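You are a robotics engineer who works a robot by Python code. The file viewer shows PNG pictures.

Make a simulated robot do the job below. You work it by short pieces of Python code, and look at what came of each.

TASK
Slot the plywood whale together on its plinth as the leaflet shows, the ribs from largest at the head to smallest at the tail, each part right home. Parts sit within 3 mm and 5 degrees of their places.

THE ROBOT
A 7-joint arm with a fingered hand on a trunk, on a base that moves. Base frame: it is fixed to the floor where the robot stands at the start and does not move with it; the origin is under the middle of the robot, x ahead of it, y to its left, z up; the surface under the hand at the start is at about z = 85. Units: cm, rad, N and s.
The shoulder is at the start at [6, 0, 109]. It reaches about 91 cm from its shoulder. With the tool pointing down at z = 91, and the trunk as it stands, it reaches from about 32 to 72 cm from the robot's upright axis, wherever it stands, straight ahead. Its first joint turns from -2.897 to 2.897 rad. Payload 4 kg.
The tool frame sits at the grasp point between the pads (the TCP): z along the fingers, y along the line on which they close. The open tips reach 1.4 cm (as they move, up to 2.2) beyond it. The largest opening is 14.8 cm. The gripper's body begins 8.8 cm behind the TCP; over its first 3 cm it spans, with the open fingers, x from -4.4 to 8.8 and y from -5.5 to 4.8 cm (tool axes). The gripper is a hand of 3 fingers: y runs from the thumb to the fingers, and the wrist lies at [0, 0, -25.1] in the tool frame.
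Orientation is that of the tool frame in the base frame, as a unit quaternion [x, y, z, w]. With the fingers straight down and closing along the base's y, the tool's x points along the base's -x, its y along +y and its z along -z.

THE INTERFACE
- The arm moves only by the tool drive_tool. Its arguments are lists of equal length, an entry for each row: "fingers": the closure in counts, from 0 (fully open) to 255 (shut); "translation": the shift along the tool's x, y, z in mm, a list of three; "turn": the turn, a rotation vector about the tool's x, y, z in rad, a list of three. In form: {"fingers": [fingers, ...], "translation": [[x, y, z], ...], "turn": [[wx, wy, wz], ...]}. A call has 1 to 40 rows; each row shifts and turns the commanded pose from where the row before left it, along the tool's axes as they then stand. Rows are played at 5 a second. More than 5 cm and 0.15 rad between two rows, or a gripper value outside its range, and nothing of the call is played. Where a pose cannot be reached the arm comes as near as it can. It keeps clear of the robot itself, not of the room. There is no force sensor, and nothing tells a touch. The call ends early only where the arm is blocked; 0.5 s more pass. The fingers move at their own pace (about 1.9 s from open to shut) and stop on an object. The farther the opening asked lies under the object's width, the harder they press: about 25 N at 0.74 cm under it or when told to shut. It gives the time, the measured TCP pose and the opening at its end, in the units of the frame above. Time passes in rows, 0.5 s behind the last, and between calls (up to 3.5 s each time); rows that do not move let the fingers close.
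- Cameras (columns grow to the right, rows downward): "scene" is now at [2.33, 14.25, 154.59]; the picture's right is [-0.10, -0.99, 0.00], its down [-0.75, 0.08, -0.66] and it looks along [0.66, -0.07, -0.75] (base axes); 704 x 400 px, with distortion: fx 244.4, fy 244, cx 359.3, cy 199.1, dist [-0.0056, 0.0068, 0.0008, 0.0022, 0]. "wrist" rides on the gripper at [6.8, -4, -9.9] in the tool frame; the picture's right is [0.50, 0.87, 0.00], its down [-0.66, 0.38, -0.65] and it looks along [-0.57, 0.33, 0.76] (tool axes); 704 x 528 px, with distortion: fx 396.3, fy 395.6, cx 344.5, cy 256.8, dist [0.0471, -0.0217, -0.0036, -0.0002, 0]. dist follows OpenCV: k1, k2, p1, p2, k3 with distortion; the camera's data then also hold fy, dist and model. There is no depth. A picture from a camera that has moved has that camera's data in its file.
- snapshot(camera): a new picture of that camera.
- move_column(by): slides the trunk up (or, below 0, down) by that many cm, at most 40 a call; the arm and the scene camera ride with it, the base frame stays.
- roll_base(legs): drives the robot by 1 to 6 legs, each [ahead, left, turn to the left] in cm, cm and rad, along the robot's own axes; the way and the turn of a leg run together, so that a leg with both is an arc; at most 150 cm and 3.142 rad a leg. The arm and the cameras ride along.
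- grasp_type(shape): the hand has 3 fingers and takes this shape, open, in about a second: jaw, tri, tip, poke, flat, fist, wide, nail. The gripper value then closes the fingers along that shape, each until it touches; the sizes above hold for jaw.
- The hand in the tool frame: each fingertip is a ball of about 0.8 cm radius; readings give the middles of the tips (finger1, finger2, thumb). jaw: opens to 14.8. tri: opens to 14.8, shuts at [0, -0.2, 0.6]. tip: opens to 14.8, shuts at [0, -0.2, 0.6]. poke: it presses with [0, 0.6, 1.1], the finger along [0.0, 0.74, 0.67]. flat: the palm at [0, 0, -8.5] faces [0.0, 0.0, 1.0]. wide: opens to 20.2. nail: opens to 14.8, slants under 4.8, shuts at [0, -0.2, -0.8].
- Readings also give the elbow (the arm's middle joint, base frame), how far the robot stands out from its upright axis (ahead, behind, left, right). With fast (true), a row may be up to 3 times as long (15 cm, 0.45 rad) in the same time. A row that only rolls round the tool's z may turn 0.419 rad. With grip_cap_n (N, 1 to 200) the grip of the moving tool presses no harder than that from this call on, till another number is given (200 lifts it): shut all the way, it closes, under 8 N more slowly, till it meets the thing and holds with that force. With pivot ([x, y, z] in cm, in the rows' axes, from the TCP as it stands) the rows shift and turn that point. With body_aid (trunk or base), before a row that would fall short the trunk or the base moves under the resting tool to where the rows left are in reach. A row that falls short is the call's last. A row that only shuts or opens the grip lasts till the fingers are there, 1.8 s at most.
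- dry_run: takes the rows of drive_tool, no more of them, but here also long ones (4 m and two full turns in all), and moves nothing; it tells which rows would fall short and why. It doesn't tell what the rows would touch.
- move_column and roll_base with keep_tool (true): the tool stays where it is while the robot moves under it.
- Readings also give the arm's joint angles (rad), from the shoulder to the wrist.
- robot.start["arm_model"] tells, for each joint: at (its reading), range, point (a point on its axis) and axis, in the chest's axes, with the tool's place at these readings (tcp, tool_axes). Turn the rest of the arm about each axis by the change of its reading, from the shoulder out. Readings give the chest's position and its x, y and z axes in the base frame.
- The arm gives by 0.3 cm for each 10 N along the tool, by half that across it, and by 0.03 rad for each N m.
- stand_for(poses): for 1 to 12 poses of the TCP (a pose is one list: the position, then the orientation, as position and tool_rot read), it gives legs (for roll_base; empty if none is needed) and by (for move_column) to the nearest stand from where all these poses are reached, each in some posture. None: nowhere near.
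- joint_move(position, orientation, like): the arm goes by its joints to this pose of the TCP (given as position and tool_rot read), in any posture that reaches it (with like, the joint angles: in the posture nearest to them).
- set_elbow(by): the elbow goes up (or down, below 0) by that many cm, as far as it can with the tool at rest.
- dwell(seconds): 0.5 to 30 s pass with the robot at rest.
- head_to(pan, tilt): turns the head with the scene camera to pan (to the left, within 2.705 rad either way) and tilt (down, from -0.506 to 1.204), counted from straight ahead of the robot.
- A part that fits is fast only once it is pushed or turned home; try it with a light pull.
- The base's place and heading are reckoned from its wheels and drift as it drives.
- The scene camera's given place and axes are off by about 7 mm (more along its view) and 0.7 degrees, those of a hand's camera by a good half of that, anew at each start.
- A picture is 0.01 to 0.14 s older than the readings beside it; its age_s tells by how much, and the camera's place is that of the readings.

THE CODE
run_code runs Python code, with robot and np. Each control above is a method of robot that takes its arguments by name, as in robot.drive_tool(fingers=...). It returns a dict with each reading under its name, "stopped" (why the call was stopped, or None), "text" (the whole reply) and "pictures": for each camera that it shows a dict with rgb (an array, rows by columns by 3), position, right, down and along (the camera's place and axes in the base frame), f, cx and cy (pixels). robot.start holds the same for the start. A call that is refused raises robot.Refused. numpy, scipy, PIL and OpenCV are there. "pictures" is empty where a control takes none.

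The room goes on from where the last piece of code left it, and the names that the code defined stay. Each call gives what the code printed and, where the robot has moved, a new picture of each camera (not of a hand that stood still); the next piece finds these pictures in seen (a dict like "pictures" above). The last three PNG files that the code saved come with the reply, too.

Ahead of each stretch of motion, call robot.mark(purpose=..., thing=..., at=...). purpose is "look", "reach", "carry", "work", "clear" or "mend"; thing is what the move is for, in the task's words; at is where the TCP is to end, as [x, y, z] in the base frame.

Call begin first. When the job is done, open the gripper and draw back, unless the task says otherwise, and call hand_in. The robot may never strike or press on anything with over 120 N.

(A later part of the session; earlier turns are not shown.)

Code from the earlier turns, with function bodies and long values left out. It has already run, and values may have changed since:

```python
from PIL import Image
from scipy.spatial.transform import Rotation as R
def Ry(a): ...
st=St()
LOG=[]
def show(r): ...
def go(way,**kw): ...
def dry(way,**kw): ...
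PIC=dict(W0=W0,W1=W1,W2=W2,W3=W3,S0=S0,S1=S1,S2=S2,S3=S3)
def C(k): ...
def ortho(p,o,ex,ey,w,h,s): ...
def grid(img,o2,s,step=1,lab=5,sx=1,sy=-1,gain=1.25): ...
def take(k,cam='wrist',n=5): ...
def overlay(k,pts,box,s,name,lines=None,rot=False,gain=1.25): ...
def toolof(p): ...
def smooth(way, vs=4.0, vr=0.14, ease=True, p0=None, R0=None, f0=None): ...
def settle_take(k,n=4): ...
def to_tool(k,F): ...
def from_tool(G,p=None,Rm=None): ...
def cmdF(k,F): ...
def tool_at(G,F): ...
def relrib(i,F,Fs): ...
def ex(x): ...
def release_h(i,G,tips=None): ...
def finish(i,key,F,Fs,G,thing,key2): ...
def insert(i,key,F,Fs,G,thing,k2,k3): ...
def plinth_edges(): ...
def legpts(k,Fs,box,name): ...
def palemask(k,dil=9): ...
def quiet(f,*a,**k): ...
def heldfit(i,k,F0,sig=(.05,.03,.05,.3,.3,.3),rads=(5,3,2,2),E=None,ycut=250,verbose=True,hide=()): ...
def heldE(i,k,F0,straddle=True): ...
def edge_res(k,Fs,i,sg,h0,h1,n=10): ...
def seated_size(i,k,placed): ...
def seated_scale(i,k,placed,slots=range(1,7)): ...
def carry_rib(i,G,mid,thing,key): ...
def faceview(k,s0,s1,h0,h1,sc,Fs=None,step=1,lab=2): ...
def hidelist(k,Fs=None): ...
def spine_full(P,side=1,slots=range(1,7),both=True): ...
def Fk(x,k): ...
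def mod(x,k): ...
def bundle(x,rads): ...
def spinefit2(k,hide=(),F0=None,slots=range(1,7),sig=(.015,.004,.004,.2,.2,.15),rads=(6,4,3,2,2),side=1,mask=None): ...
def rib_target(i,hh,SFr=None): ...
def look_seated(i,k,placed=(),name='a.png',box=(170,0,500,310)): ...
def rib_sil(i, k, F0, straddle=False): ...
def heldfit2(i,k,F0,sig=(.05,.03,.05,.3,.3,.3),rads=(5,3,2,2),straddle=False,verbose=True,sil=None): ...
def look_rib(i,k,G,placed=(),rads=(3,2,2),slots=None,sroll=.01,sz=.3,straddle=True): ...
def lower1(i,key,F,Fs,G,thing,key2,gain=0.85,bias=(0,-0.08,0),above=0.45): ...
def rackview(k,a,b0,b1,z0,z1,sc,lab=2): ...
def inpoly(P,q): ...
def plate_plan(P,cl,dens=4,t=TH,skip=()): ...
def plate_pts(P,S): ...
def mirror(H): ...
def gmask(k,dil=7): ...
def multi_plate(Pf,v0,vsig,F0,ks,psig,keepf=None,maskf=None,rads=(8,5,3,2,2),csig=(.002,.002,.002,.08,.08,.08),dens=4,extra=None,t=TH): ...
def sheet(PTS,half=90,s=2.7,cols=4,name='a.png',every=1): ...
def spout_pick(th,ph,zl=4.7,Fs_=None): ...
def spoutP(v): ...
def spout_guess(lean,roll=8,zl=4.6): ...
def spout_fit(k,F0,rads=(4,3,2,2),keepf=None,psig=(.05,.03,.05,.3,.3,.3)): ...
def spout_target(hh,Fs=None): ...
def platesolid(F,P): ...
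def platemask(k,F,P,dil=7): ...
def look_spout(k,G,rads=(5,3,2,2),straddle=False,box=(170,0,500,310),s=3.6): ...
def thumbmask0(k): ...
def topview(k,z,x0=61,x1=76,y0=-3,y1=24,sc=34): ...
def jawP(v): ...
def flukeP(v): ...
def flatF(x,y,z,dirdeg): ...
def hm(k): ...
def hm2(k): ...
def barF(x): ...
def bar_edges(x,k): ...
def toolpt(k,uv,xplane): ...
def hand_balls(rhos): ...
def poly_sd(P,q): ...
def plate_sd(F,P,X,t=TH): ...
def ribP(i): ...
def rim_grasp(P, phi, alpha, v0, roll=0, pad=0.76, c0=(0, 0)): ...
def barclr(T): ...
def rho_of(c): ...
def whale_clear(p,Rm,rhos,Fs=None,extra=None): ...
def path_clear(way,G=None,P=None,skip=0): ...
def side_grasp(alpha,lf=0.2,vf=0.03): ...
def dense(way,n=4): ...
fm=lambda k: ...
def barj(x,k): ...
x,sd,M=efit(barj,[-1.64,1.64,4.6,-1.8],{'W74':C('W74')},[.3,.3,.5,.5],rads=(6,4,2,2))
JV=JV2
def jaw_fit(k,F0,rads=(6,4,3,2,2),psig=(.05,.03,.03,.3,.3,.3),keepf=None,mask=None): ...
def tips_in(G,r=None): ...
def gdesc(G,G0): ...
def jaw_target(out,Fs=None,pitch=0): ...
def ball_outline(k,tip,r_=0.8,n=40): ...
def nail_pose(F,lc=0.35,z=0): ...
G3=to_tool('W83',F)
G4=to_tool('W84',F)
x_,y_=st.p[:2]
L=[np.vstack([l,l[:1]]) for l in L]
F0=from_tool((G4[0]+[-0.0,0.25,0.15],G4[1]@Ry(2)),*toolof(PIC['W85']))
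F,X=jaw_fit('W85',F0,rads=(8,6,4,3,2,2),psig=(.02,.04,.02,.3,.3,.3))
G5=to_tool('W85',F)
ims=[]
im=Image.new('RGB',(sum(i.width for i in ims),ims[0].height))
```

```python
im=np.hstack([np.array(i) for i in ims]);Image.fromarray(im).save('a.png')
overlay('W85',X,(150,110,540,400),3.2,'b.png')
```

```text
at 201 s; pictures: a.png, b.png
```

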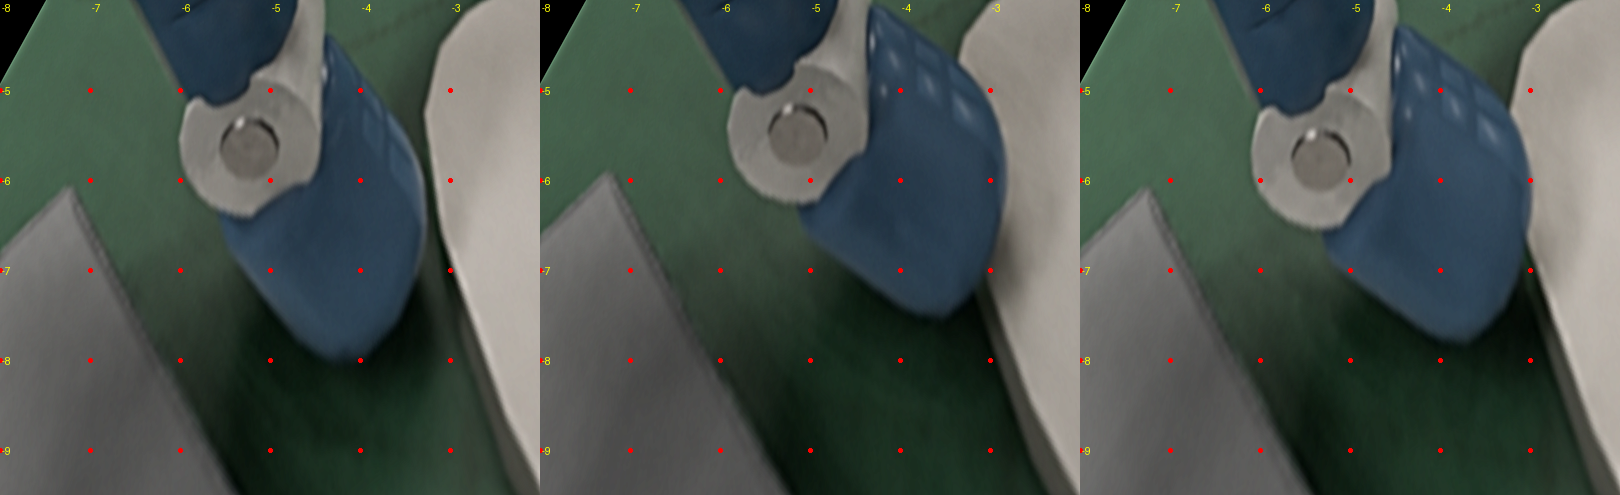

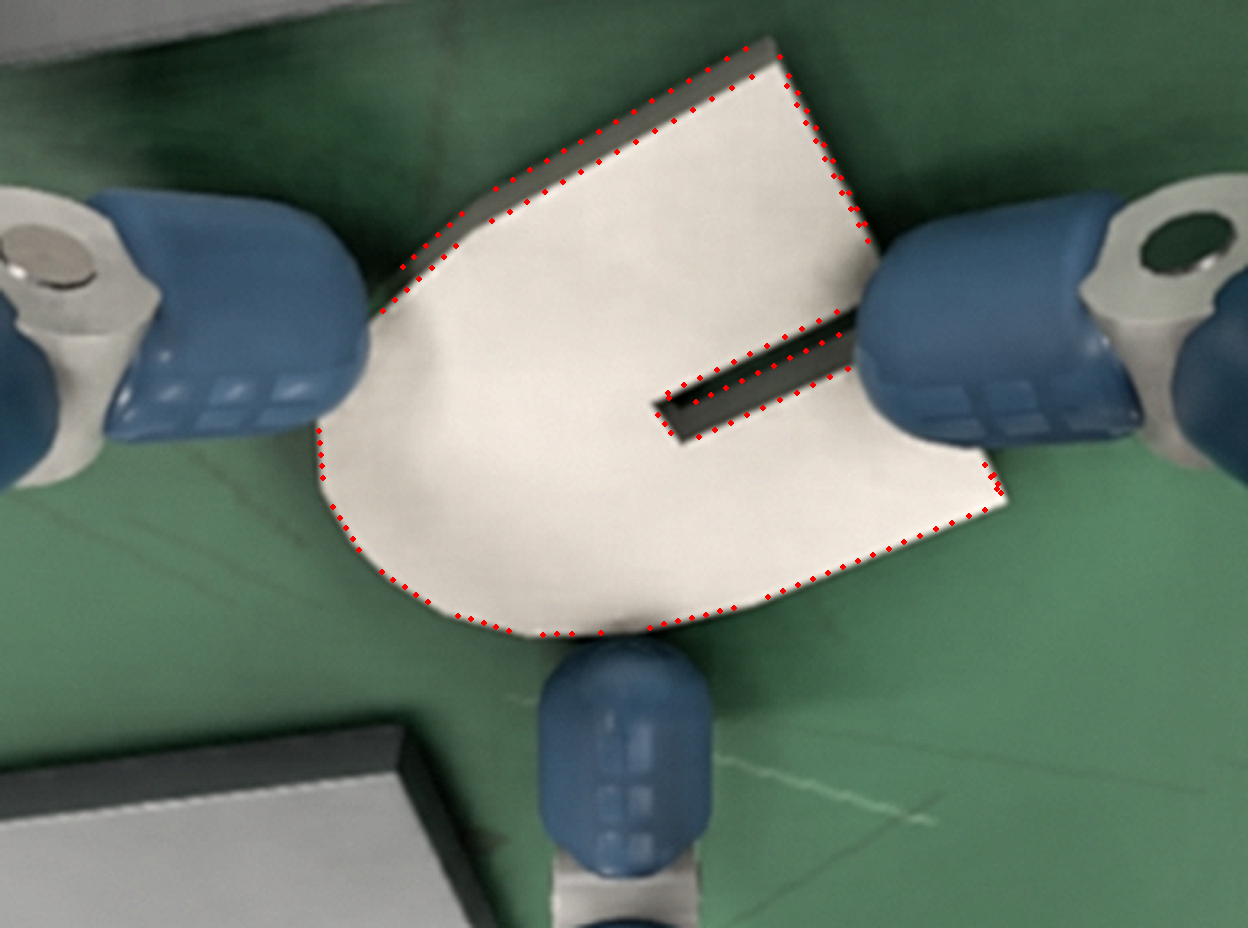

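```python
r=go([([x_,y_,85.8],None,157,2),([x_,y_,86.3],None,151,2),([x_,y_,86.3],None,151,2),([x_,y_,85.9],None,151,2),([x_,y_,85.6],None,151,2)])
settle_take('W86')
F0=from_tool((G5[0],G5[1]),*toolof(PIC['W86']))
F,X=jaw_fit('W86',F0,rads=(8,6,4,3,2,2),psig=(.02,.04,.02,.3,.3,.3));JT86=F
G6=to_tool('W86',F);print(G6[0],G6[0]-G5[0],np.degrees(R.from_matrix(G5[1].T@G6[1]).as_rotvec()),tips_in(G6),cmdF('W86',F)[0])
L=[ball_outline('W86',t) for t in st.last['fingertips']]
L=[np.vstack([l,l[:1]]) for l in L]
overlay('W86',X,(150,110,540,400),3.2,'a.png',lines=L)
```

```text
t 202.8 stopped None pos [73.73, 5.16, 85.82] err [ 0.036 -0.101  0.22 ] roterr deg [0.    0.    0.317] open 5.98
  q [-0.712, 1.124, -0.733, 1.375, 0.829, 0.96, -0.997] elbow [45.91, 8.87, 127.52] base [14.51, -10.31, 0.002] chest [14.45, -9.99, 115.17] tips [[3.23, 1.89, -0.08], [-3.34, 1.87, -0.08], [0.06, -3.86, -0.12]]
shape [2.6  2.8  0.42 2.5  1.82 1.89 2.93 1.05 3.52 3.77] 
  +- [0. 0. 0. 0. 0. 0. 0. 0. 0. 0.]
drot [0.64 0.24 0.22] dpos [ 0.05  0.12 -0.22] +- [0.01 0.01 0.  ]
  W86 186 med 0.23 [-0.  0.  0.];
[0.471 0.359 0.148] [ 0.169  0.158 -0.119] [0.637 0.243 0.225] [[-0.03, 0.24, -3.15], [3.2, 0.19, 2.56], [-3.46, 0.29, 2.45]] [73.623  5.849 85.452]
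at 203 s; pictures: scene, wrist, a.png
```

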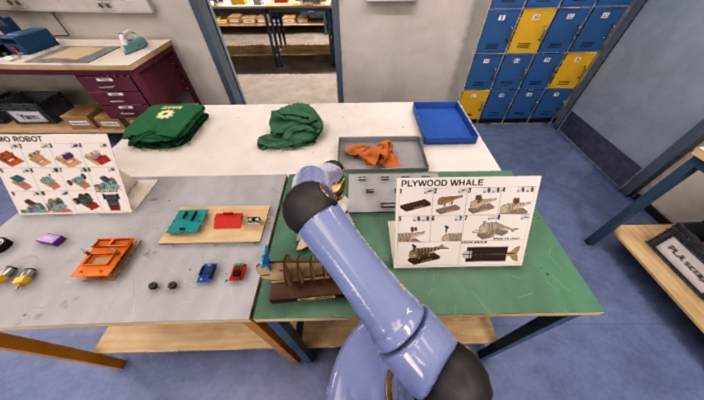

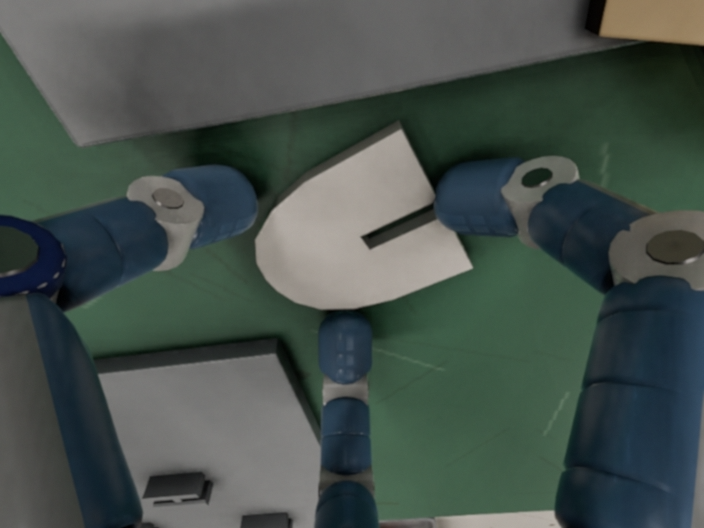

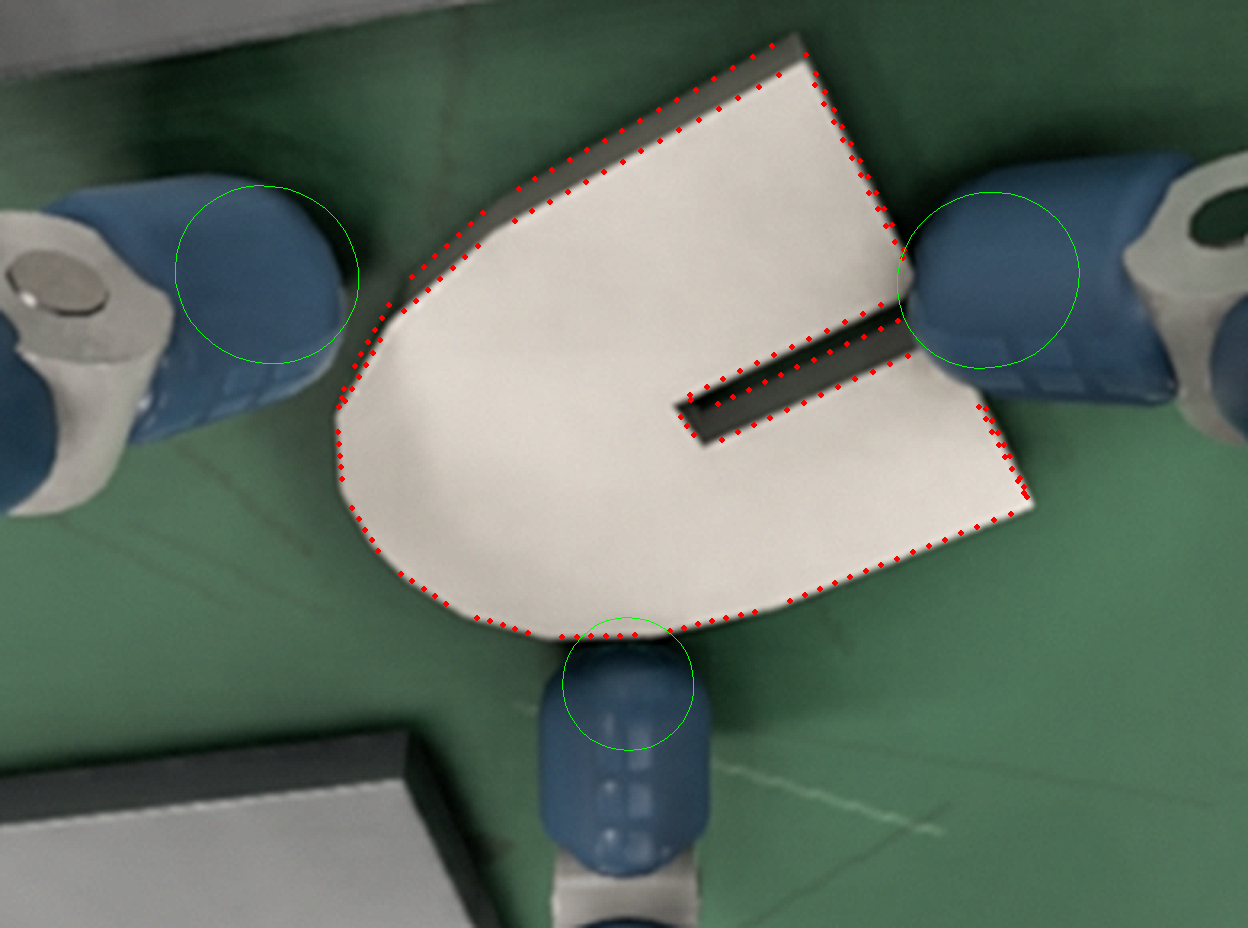

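```python
r=go([([x_,y_,85.35],None,159,2),([x_,y_,85.2],None,159,2)])
settle_take('W87')
F0=from_tool((G6[0]+[-0.15,-0.1,-0.25],G6[1]),*toolof(PIC['W87']))
F,X=jaw_fit('W87',F0,rads=(8,6,4,3,2,2),psig=(.02,.04,.02,.3,.3,.3));JT87=F
G7=to_tool('W87',F);print(G7[0],G7[0]-G6[0],np.degrees(R.from_matrix(G6[1].T@G7[1]).as_rotvec()),tips_in(G7),cmdF('W87',F)[0])
L=[ball_outline('W87',t) for t in st.last['fingertips']]
L=[np.vstack([l,l[:1]]) for l in L]
overlay('W87',X,(150,110,540,400),3.2,'a.png',lines=L)
```

```text
t 203.7 stopped None pos [73.71, 5.25, 85.73] err [ 0.016 -0.011  0.53 ] roterr deg [-0.167  0.195  0.317] open 5.76
  q [-0.71, 1.129, -0.735, 1.372, 0.826, 0.963, -0.995] elbow [45.87, 8.79, 126.98] base [14.5, -10.32, 0.002] chest [14.43, -10.01, 115.16] tips [[2.9, 1.68, -0.13], [-2.97, 1.7, -0.16], [0.02, -3.49, -0.24]]
shape [2.6  2.8  0.42 2.5  1.82 1.89 2.93 1.05 3.52 3.77] 
  +- [0. 0. 0. 0. 0. 0. 0. 0. 0. 0.]
drot [ 0.17 -0.41  0.18] dpos [-0.08 -0.12  0.12] +- [0.01 0.01 0.  ]
  W87 153 med 0.20 [-0. -0. -0.];
[0.25  0.133 0.02 ] [-0.221 -0.226 -0.129] [ 0.17  -0.411  0.177] [[0.01, 0.15, -3.07], [2.97, 0.14, 2.0], [-3.02, 0.29, 2.02]] [73.615  5.533 85.18 ]
at 204 s; pictures: scene, wrist, a.png
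```

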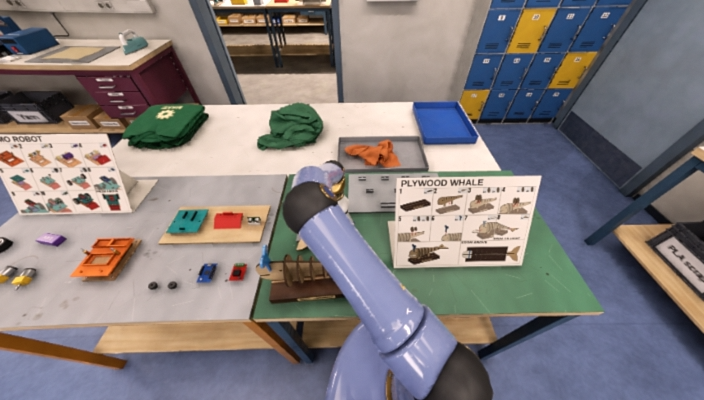

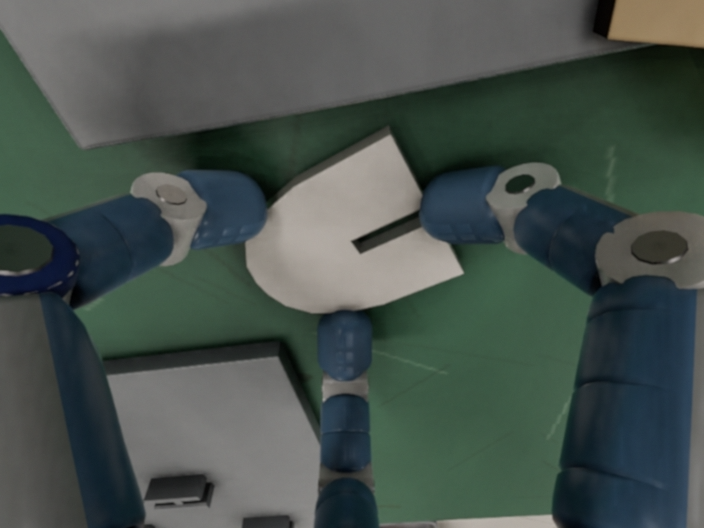

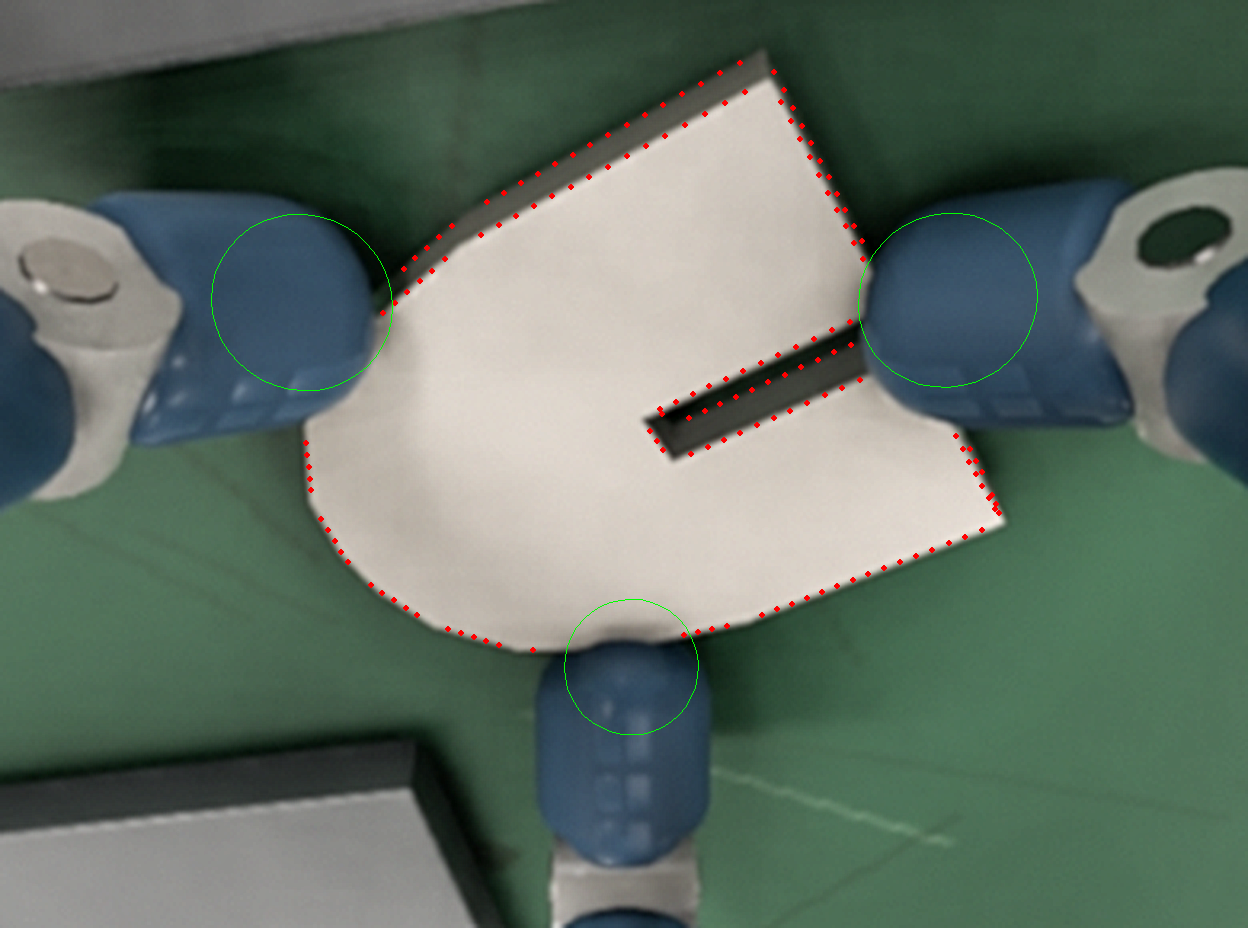

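```python
r=go([([x_,y_,85.2],None,255,2)],grip_cap_n=5)
take('W88',n=3)
F0=from_tool((G7[0],G7[1]),*toolof(PIC['W88']))
F,X=jaw_fit('W88',F0,rads=(6,4,3,2,2),psig=(.03,.04,.03,.3,.3,.3));JT88=F
G8=to_tool('W88',F);print(G8[0],G8[0]-G7[0],np.degrees(R.from_matrix(G7[1].T@G8[1]).as_rotvec()),tips_in(G8),cmdF('W88',F)[0])
overlay('W88',X,(150,110,540,400),3.2,'a.png')
```

```text
t 204.1 stopped None pos [73.72, 5.26, 85.7] err [ 0.026 -0.001  0.5  ] roterr deg [0.    0.    0.167] open 5.7
  q [-0.71, 1.127, -0.733, 1.375, 0.829, 0.958, -0.997] elbow [46.22, 8.8, 127.01] base [14.51, -10.31, 0.002] chest [14.43, -10.0, 115.16] tips [[2.92, 1.67, -0.35], [-2.97, 1.7, -0.16], [0.06, -3.51, -0.36]]
shape [2.6  2.8  0.42 2.5  1.82 1.89 2.93 1.05 3.52 3.77] 
  +- [0. 0. 0. 0. 0. 0. 0. 0. 0. 0.]
drot [-0.14  0.06 -0.17] dpos [-0.01  0.03  0.  ] +- [0.01 0.01 0.  ]
  W88 152 med 0.20 [-0. -0.  0.];
[ 0.252  0.124 -0.008] [ 0.003 -0.009 -0.028] [-0.136  0.062 -0.167] [[0.01, 0.35, -3.08], [2.98, 0.12, 2.0], [-3.05, 0.37, 1.99]] [73.607  5.528 85.208]
at 204 s; pictures: scene, wrist, a.png
```

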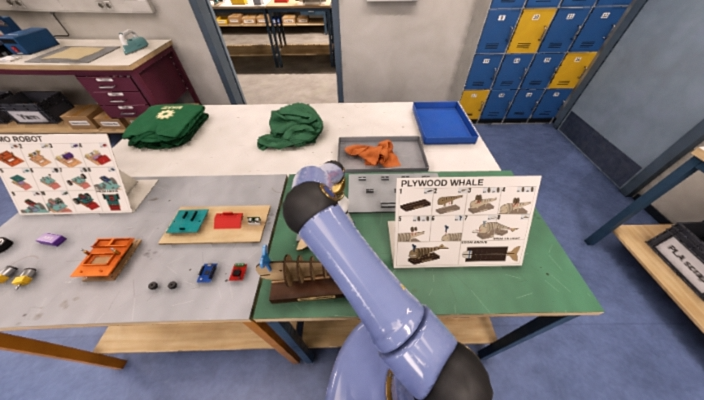

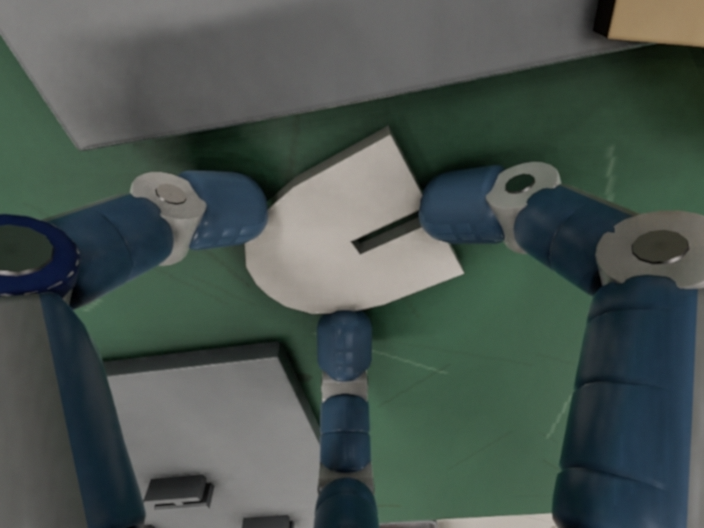

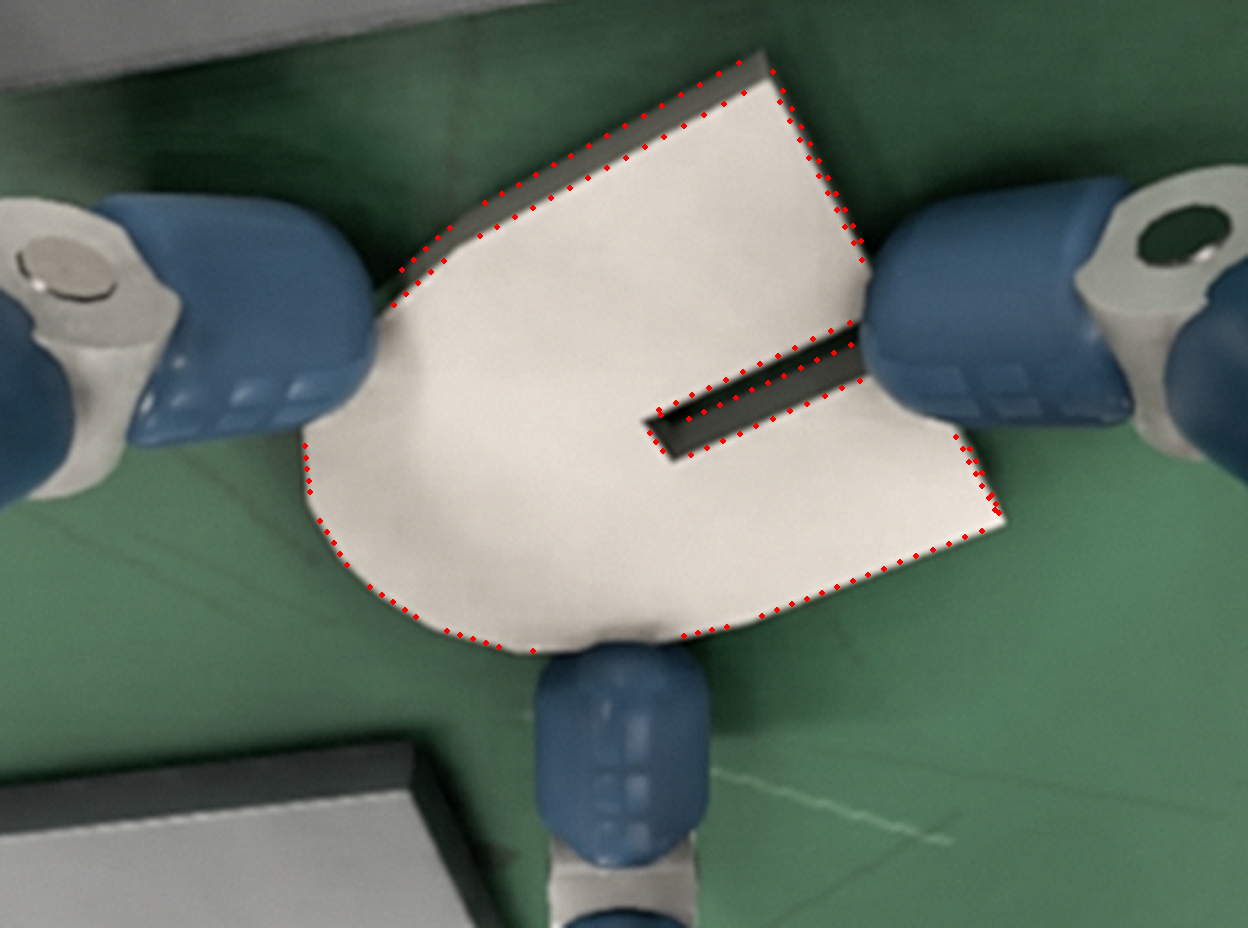

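```python
r=go([([x_,y_,85.7],None,255,2),([x_,y_,86.25],None,255,2)])
take('W89',n=2)
F0=from_tool((G8[0],G8[1]),*toolof(PIC['W89']))
F,X=jaw_fit('W89',F0,rads=(10,8,6,4,3,2,2),psig=(.05,.04,.05,.4,.4,.4));JT89=F
G9=to_tool('W89',F);print(G9[0],G9[0]-G8[0],np.degrees(R.from_matrix(G8[1].T@G9[1]).as_rotvec()),tips_in(G9),cmdF('W89',F)[0])
overlay('W89',X,(150,110,540,400),3.2,'a.png')
```

```text
t 205.0 stopped None pos [73.66, 5.36, 86.35] err [-0.034  0.099  0.1  ] roterr deg [-0.017  0.256  0.317] open 5.42
  q [-0.726, 1.124, -0.761, 1.377, 0.846, 0.981, -1.005] elbow [45.71, 8.91, 127.71] base [14.51, -10.31, 0.002] chest [14.4, -10.14, 115.28] tips [[2.62, 1.54, -0.4], [-2.72, 1.54, -0.41], [0.0, -3.29, -0.26]]
shape [2.6  2.8  0.42 2.5  1.82 1.89 2.93 1.05 3.52 3.77] 
  +- [0. 0. 0. 0. 0. 0. 0. 0. 0. 0.]
drot [ 0.3  -0.73  0.55] dpos [-0.08 -0.41  0.15] +- [0.01 0.01 0.01]
  W89 146 med 0.17 [-0. -0. -0.];
[ 0.16  -0.022  0.401] [-0.093 -0.146  0.41 ] [ 0.303 -0.732  0.551] [[0.1, 0.79, -2.92], [2.83, 0.76, 1.67], [-2.71, 0.72, 1.81]] [73.567  5.36  85.849]
at 205 s; pictures: scene, wrist, a.png
```

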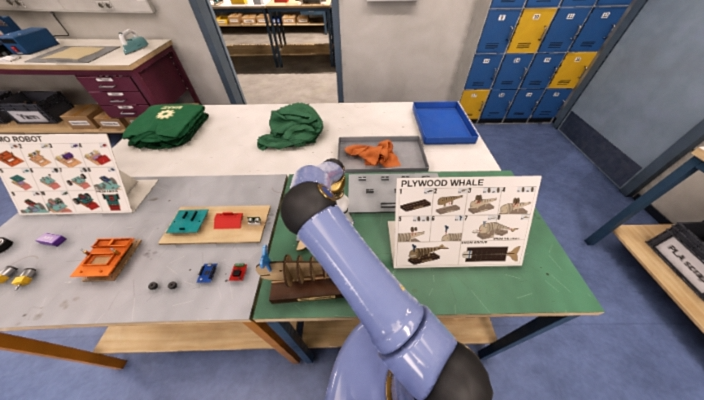

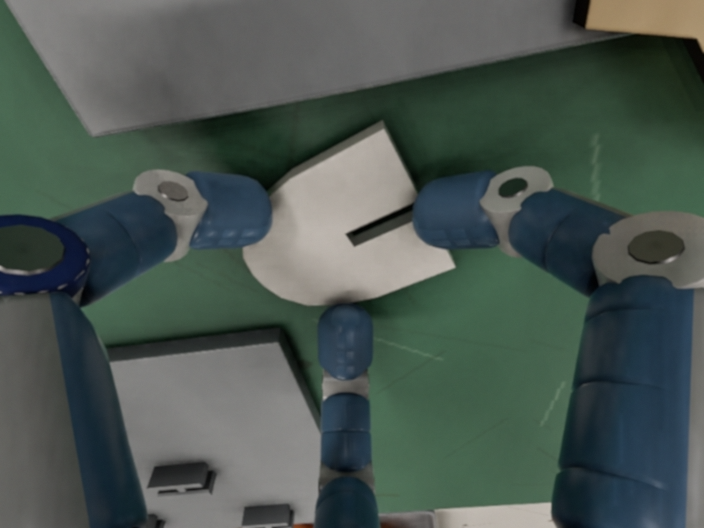

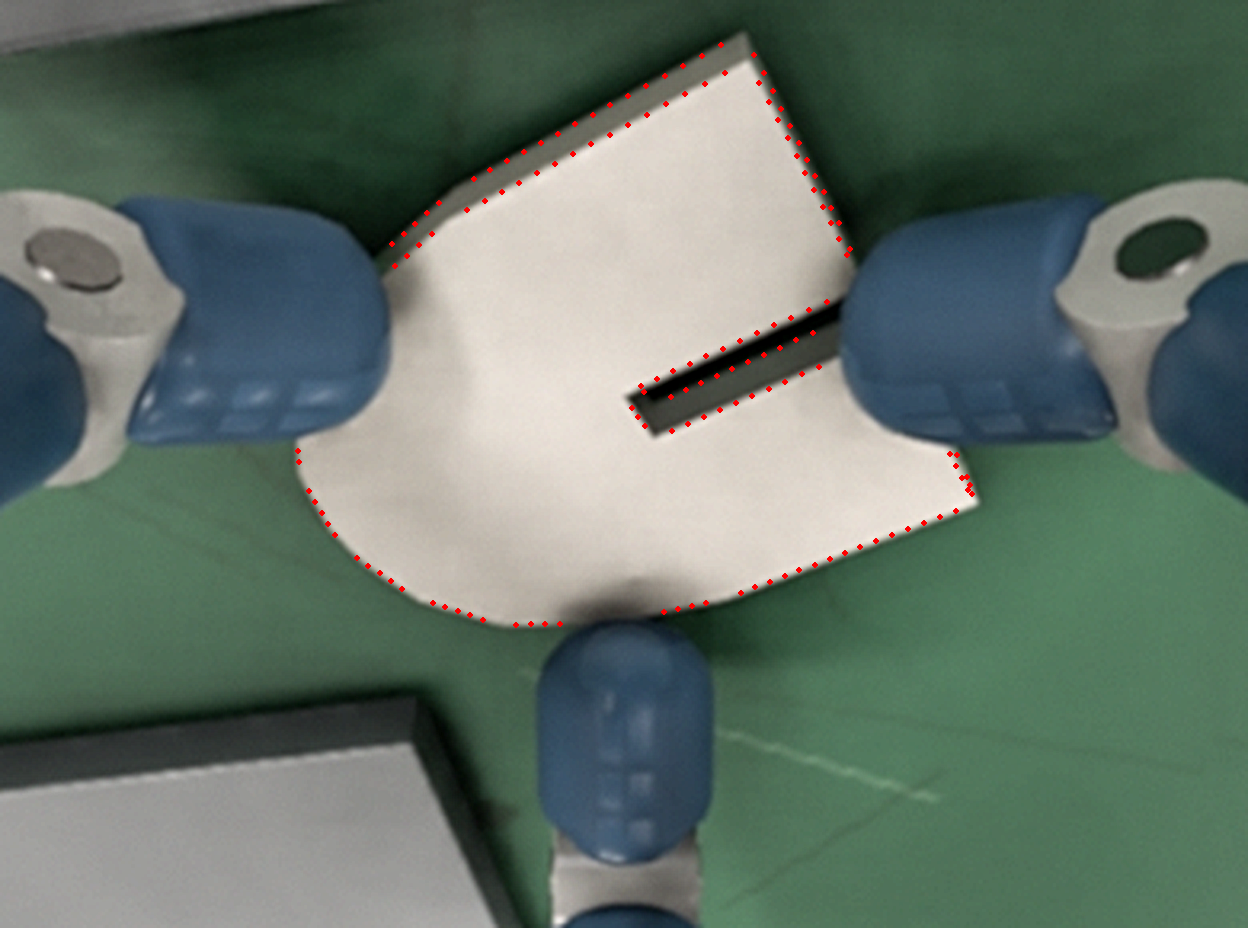

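```python
rr=robot.snapshot(camera='wrist');print({k:v for k,v in rr.items() if k not in('pictures','text')})
settle_take('W90')
F0=from_tool((G9[0],G9[1]),*toolof(PIC['W90']))
F,X=jaw_fit('W90',F0,rads=(10,8,6,4,3,2,2),psig=(.05,.04,.05,.4,.4,.4));JT90=F
G10=to_tool('W90',F);print(G10[0],G10[0]-G9[0],np.degrees(R.from_matrix(G9[1].T@G10[1]).as_rotvec()),tips_in(G10),cmdF('W90',F)[0],F[0])
overlay('W90',X,(150,110,540,400),3.2,'a.png')
```

```text
{'stopped': None, 'taken': ''}
shape [2.6  2.8  0.42 2.5  1.82 1.89 2.93 1.05 3.52 3.77] 
  +- [0. 0. 0. 0. 0. 0. 0. 0. 0. 0.]
drot [ 0.   -0.01  0.01] dpos [ 0. -0.  0.] +- [0.01 0.01 0.01]
  W90 146 med 0.18 [ 0. -0. -0.];
[ 0.159 -0.021  0.403] [-0.001  0.     0.002] [ 0.002 -0.008  0.008] [[0.1, 0.79, -2.92], [2.83, 0.77, 1.67], [-2.71, 0.72, 1.81]] [73.568  5.359 85.847] [73.517  5.408 85.919]
at 205 s; pictures: a.png
```

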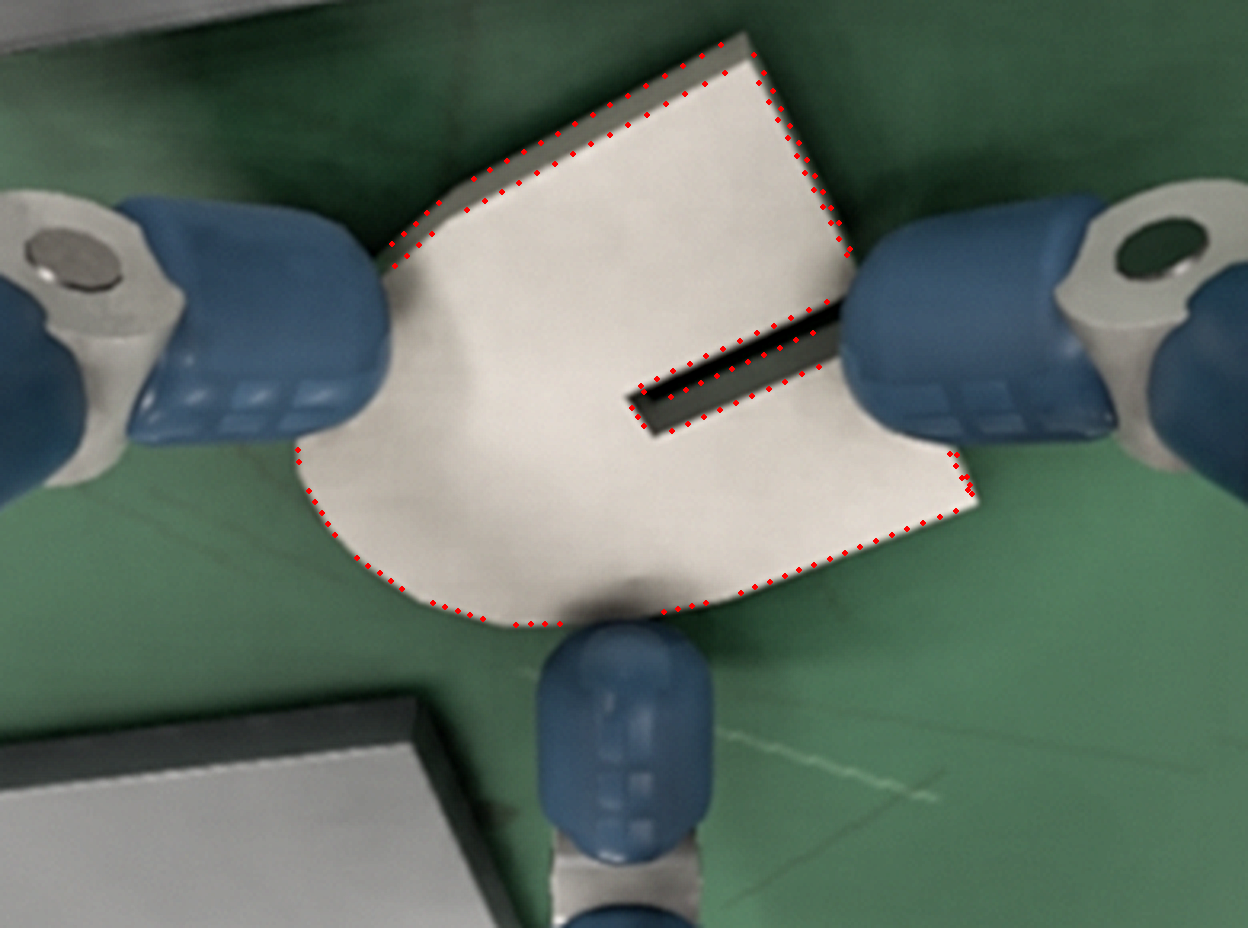

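```python
r=go([([x_,y_,86.65],None,255,2)])
settle_take('W91')
def refit(k,Gp,rads=(10,8,6,4,3,2,2),psig=(.05,.04,.05,.4,.4,.4),box=(150,110,540,400),name='a.png',s=3.2):
    F0=from_tool((Gp[0],Gp[1]),*toolof(PIC[k]))
    F,X=jaw_fit(k,F0,rads=rads,psig=psig)
    Gn=to_tool(k,F);print(k,'G',Gn[0],'d',Gn[0]-Gp[0],np.degrees(R.from_matrix(Gp[1].T@Gn[1]).as_rotvec()),tips_in(Gn),'cmd',cmdF(k,F)[0],'pic',F[0])
    if name: overlay(k,X,box,s,name)
    return Gn,F
G11,F=refit('W91',G10)
r=robot.dwell(seconds=1.5);st.last=r;LOG.append(r);show(r)
settle_take('W92')
G12,F=refit('W92',G11,name='b.png')
```

```text
t 205.7 stopped None pos [73.7, 5.27, 86.69] err [0.006 0.009 0.04 ] roterr deg [0.044 0.106 0.317] open 5.37
  q [-0.728, 1.119, -0.763, 1.377, 0.843, 0.986, -1.004] elbow [45.47, 9.05, 127.74] base [14.51, -10.31, 0.002] chest [14.41, -10.13, 115.28] tips [[2.82, 1.56, -0.48], [-2.72, 1.54, -0.41], [0.02, -3.26, -0.39]]
shape [2.6  2.8  0.42 2.5  1.82 1.89 2.93 1.05 3.52 3.77] 
  +- [0. 0. 0. 0. 0. 0. 0. 0. 0. 0.]
drot [ 0.19  0.13 -0.75] dpos [ 0.03  0.12 -0.04] +- [0.01 0.01 0.01]
  W91 148 med 0.18 [0. 0. 0.];
W91 G [0.176 0.019 0.283] d [ 0.017  0.041 -0.12 ] [ 0.194  0.134 -0.754] [[-0.02, 0.75, -3.06], [2.79, 0.69, 1.71], [-2.74, 0.7, 1.8]] cmd [73.585  5.4   86.367] pic [73.568  5.341 86.379]
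t 207.2 stopped None pos [73.69, 5.26, 86.67] err [-0.004 -0.001  0.02 ] roterr deg [-0.017  0.256  0.317] open 5.32
  q [-0.726, 1.119, -0.763, 1.377, 0.843, 0.986, -1.004] elbow [45.63, 9.04, 127.46] base [14.51, -10.31, 0.002] chest [14.4, -10.13, 115.28] tips [[2.82, 1.56, -0.48], [-2.69, 1.63, -0.51], [-0.01, -3.4, -0.59]]
shape [2.6  2.8  0.42 2.5  1.82 1.89 2.93 1.05 3.52 3.77] 
  +- [0. 0. 0. 0. 0. 0. 0. 0. 0. 0.]
drot [-0.28  0.03  0.1 ] dpos [-0.01  0.01  0.  ] +- [0.01 0.01 0.01]
  W92 147 med 0.19 [-0. -0.  0.];
W92 G [0.176 0.009 0.273] d [ 0.   -0.01 -0.01] [-0.284  0.03   0.105] [[-0.01, 0.75, -3.07], [2.86, 0.76, 1.64], [-2.83, 0.88, 1.89]] cmd [73.578  5.393 86.377] pic [73.558  5.333 86.367]
at 207 s; pictures: scene, wrist, a.png, b.png
```

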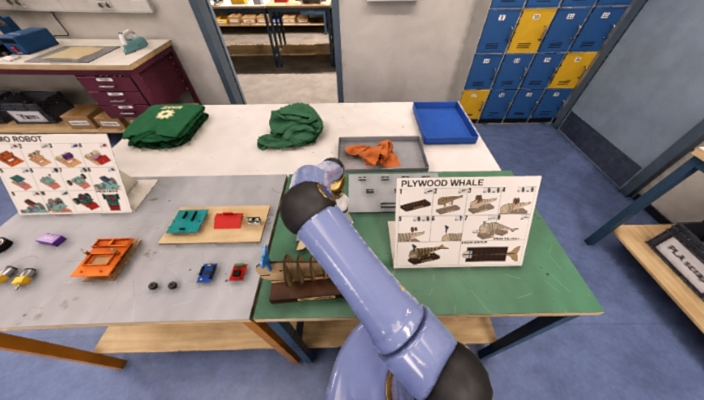

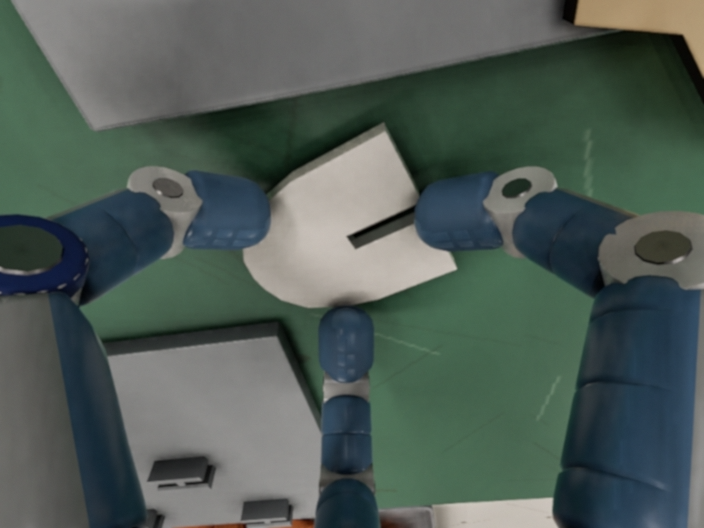

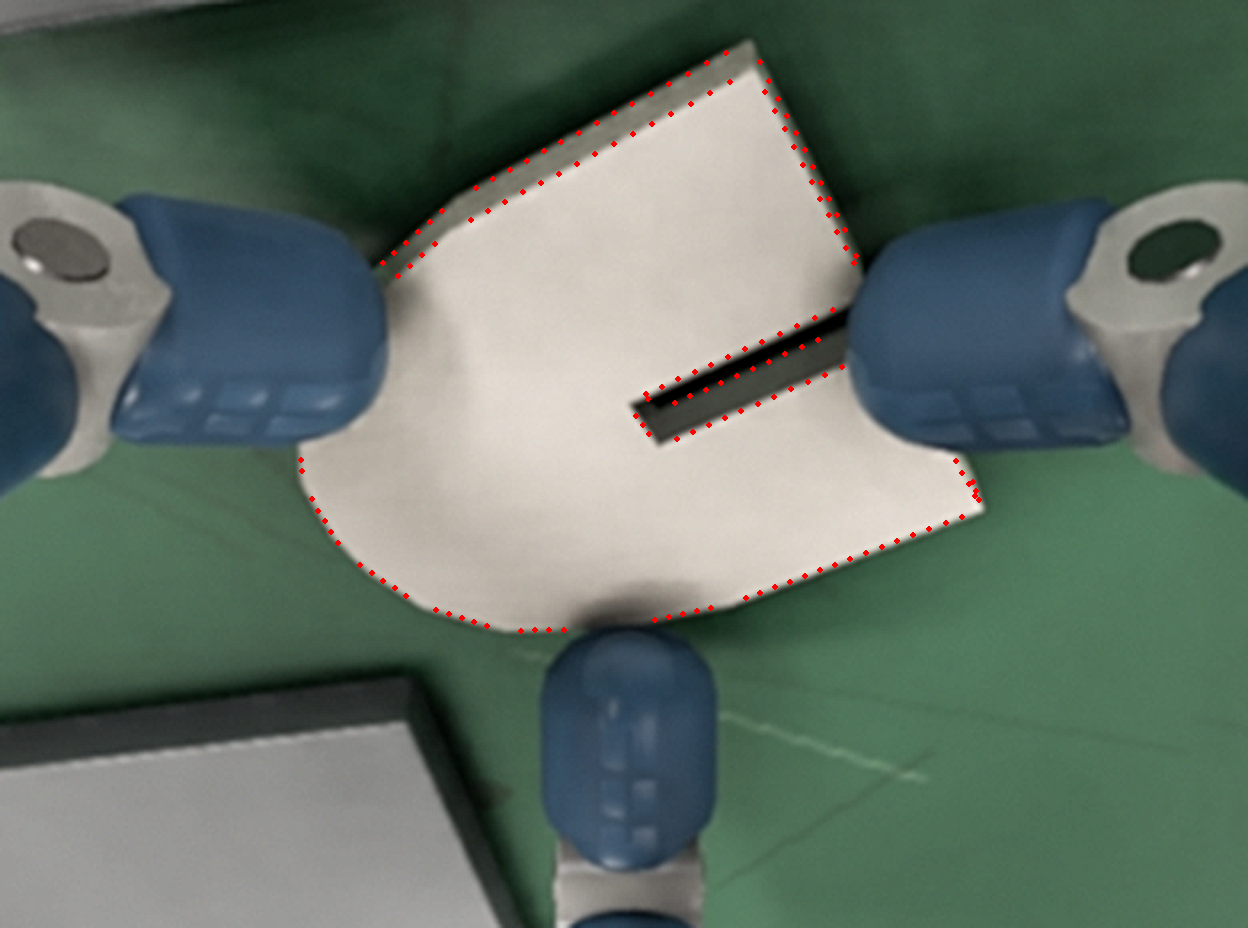

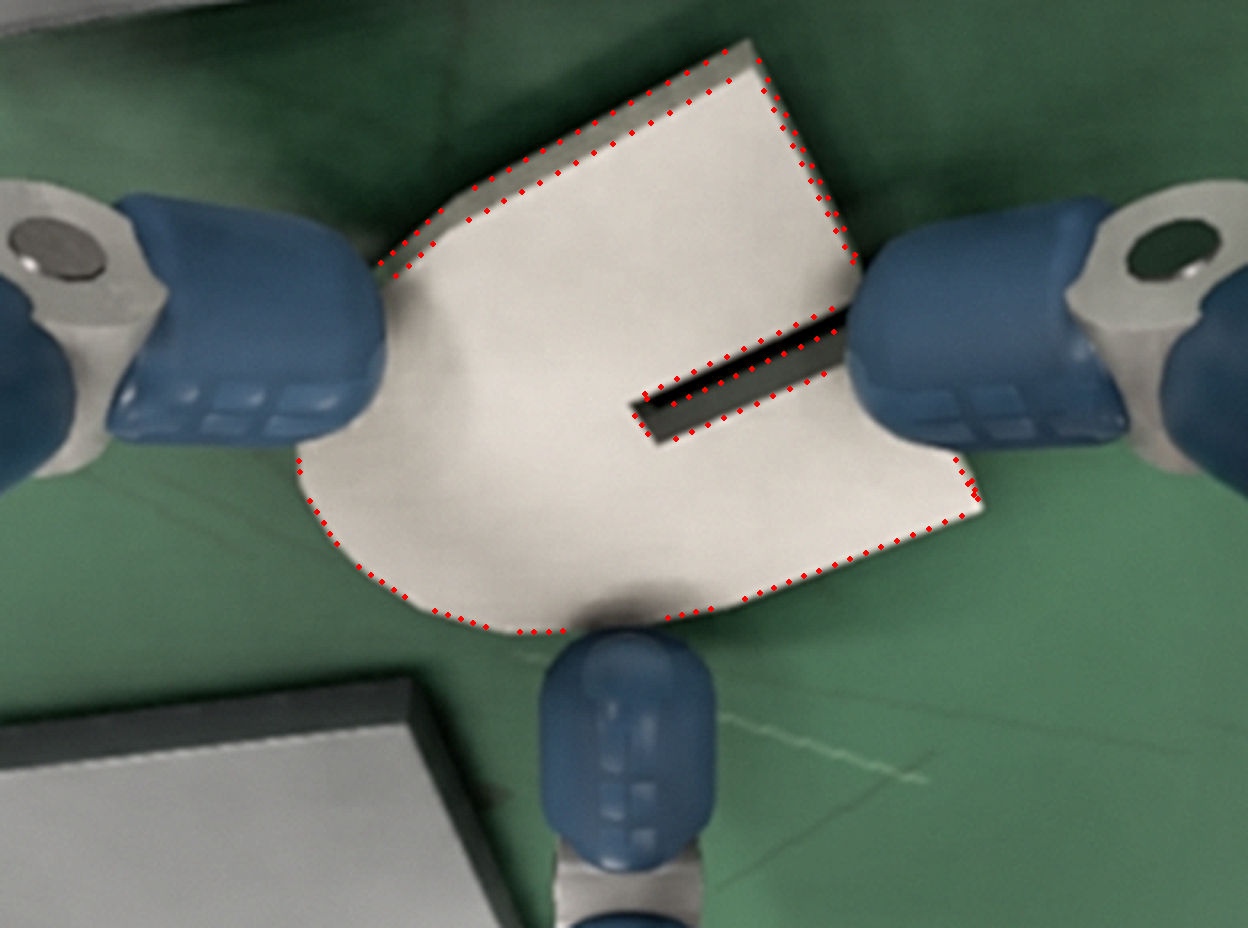

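```python
GN=G12
Ft=flatF(67.0,4.1,87.17+0.35,-95.4)
tp,tR=tool_at(GN,Ft);print(tp,np.degrees(R.from_matrix(tR@st.R.T).as_rotvec()))
p0=st.p.copy()
Rm_=(R.from_rotvec(R.from_matrix(tR@st.R.T).as_rotvec()*0.55).as_matrix())@st.R
way=smooth([(p0+[-0.15,0,1.0],None,255),(p0+[-1.2,-0.2,1.95],(R.from_rotvec(R.from_matrix(tR@st.R.T).as_rotvec()*0.2).as_matrix())@st.R,255),((p0+tp)/2*[1,1,0]+[-.5,0,88.9],Rm_,255),(tp+[0.6,0.1,0.7],tR,255),(tp,tR,255)],vs=0.9,vr=0.06)
print(len(way))
Pj=jawP(JV)
for w in way:
    Fj=from_tool(GN,w[0],w[1]);X=platesolid(Fj,Pj)
    # distance to bar
    d=(X[:,:2]-[67.06,4.6])@np.array([np.sin(np.radians(84.6)),-np.cos(np.radians(84.6))])
    print(np.round(w[0],2),'minlat',d.min().round(2),'zmin',X[:,2].min().round(2))
dry(way)
```

```text
[67.069  3.937 87.792] [ -0.081   0.396 -19.093]
11
[73.67  5.26 87.08] minlat 2.89 zmin 86.49
[73.42  5.25 87.9 ] minlat 2.65 zmin 87.31
[72.79  5.12 88.47] minlat 2.11 zmin 87.88
[71.98  4.97 88.71] minlat 1.4 zmin 88.12
[71.13  4.83 88.83] minlat 0.65 zmin 88.25
[70.28  4.68 88.89] minlat -0.11 zmin 88.31
[69.45  4.5  88.88] minlat -0.81 zmin 88.3
[68.76  4.31 88.79] minlat -1.34 zmin 88.22
[68.    4.11 88.61] minlat -1.93 zmin 88.04
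[67.3   3.97 88.15] minlat -2.58 zmin 87.58
[67.07  3.94 87.79] minlat -2.81 zmin 87.22
11 rows: every row is in reach
fingertips at the last pose, as now bent (base frame): [[67.3, 7.2, 88.3], [69.7, 2.1, 88.3], [64.0, 2.5, 88.3]]
at 207 s; pictures: scene, wrist
```

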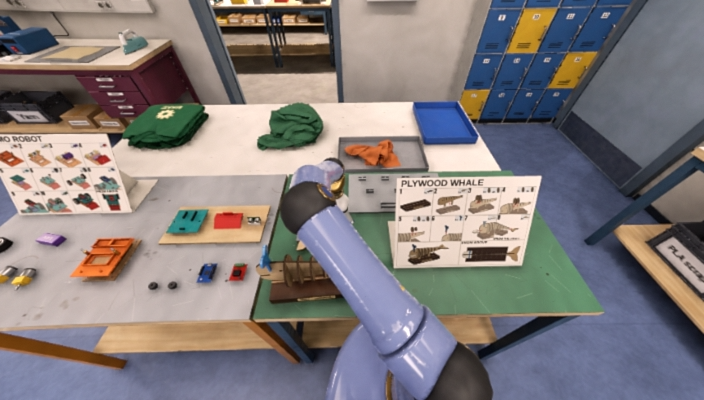

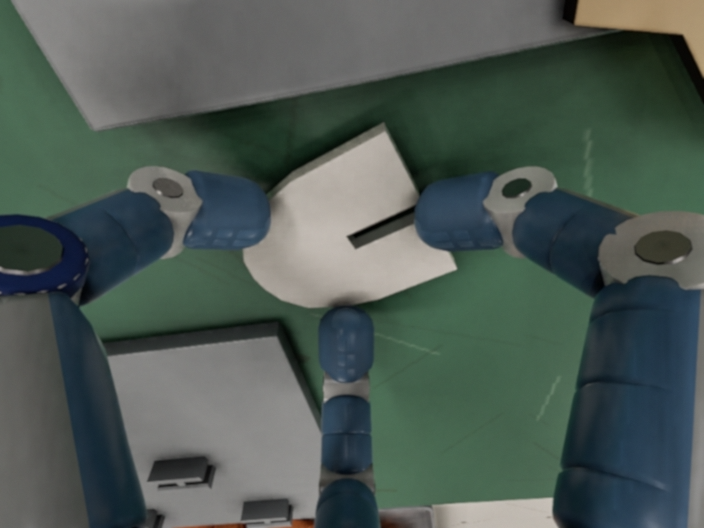

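```python
way=[(w[0],w[1],160,w[3],w[4]) for w in way]
path_clear(way,GN,Pj)
way=[(w[0],w[1],255,w[3],w[4]) for w in way]
```

```text
{'spout': (14.61, 'cam', 9), 'spine': (6.61, 'cam', 10), 'ribs': (4.82, 'cam', 10), 'table': (0.33, 'f1.0', 0), 'leaf': (12.48, 'cam', 10)}
at 207 s; pictures: none, as the robot has not moved
```

```python
robot.mark(purpose='mend',thing='jaw',at=tp.round(1).tolist())
r=go(way)
settle_take('W93')
G13,F=refit('W93',G12,box=(0,0,704,528),s=1.8)
```

```text
t 209.8 stopped None pos [67.02, 3.97, 87.84] err [-0.049  0.033  0.048] roterr deg [0.226 0.144 0.374] open 5.27
  q [-0.864, 0.988, -0.826, 1.703, 0.915, 0.897, -0.81] elbow [41.57, 10.61, 131.57] base [14.51, -10.31, 0.002] chest [14.46, -10.07, 115.13] tips [[2.82, 1.59, -0.46], [-2.69, 1.63, -0.51], [-0.01, -3.4, -0.59]]
shape [2.6  2.8  0.42 2.5  1.82 1.89 2.93 1.05 3.52 3.77] 
  +- [0. 0. 0. 0. 0. 0. 0. 0. 0. 0.]
drot [-0.7   0.06  0.05] dpos [-0.01  0.01  0.01] +- [0.01 0.01 0.  ]
  W93 152 med 0.18 [-0. -0.  0.];
W93 G [ 0.176 -0.004  0.262] d [ 0.    -0.013 -0.011] [-0.697  0.061  0.046] [[0.03, 0.76, -3.08], [2.87, 0.73, 1.65], [-2.82, 0.85, 1.9]] cmd [66.988  4.095 87.531] pic [66.949  4.196 87.611]
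at 210 s; pictures: scene, wrist, a.png
```

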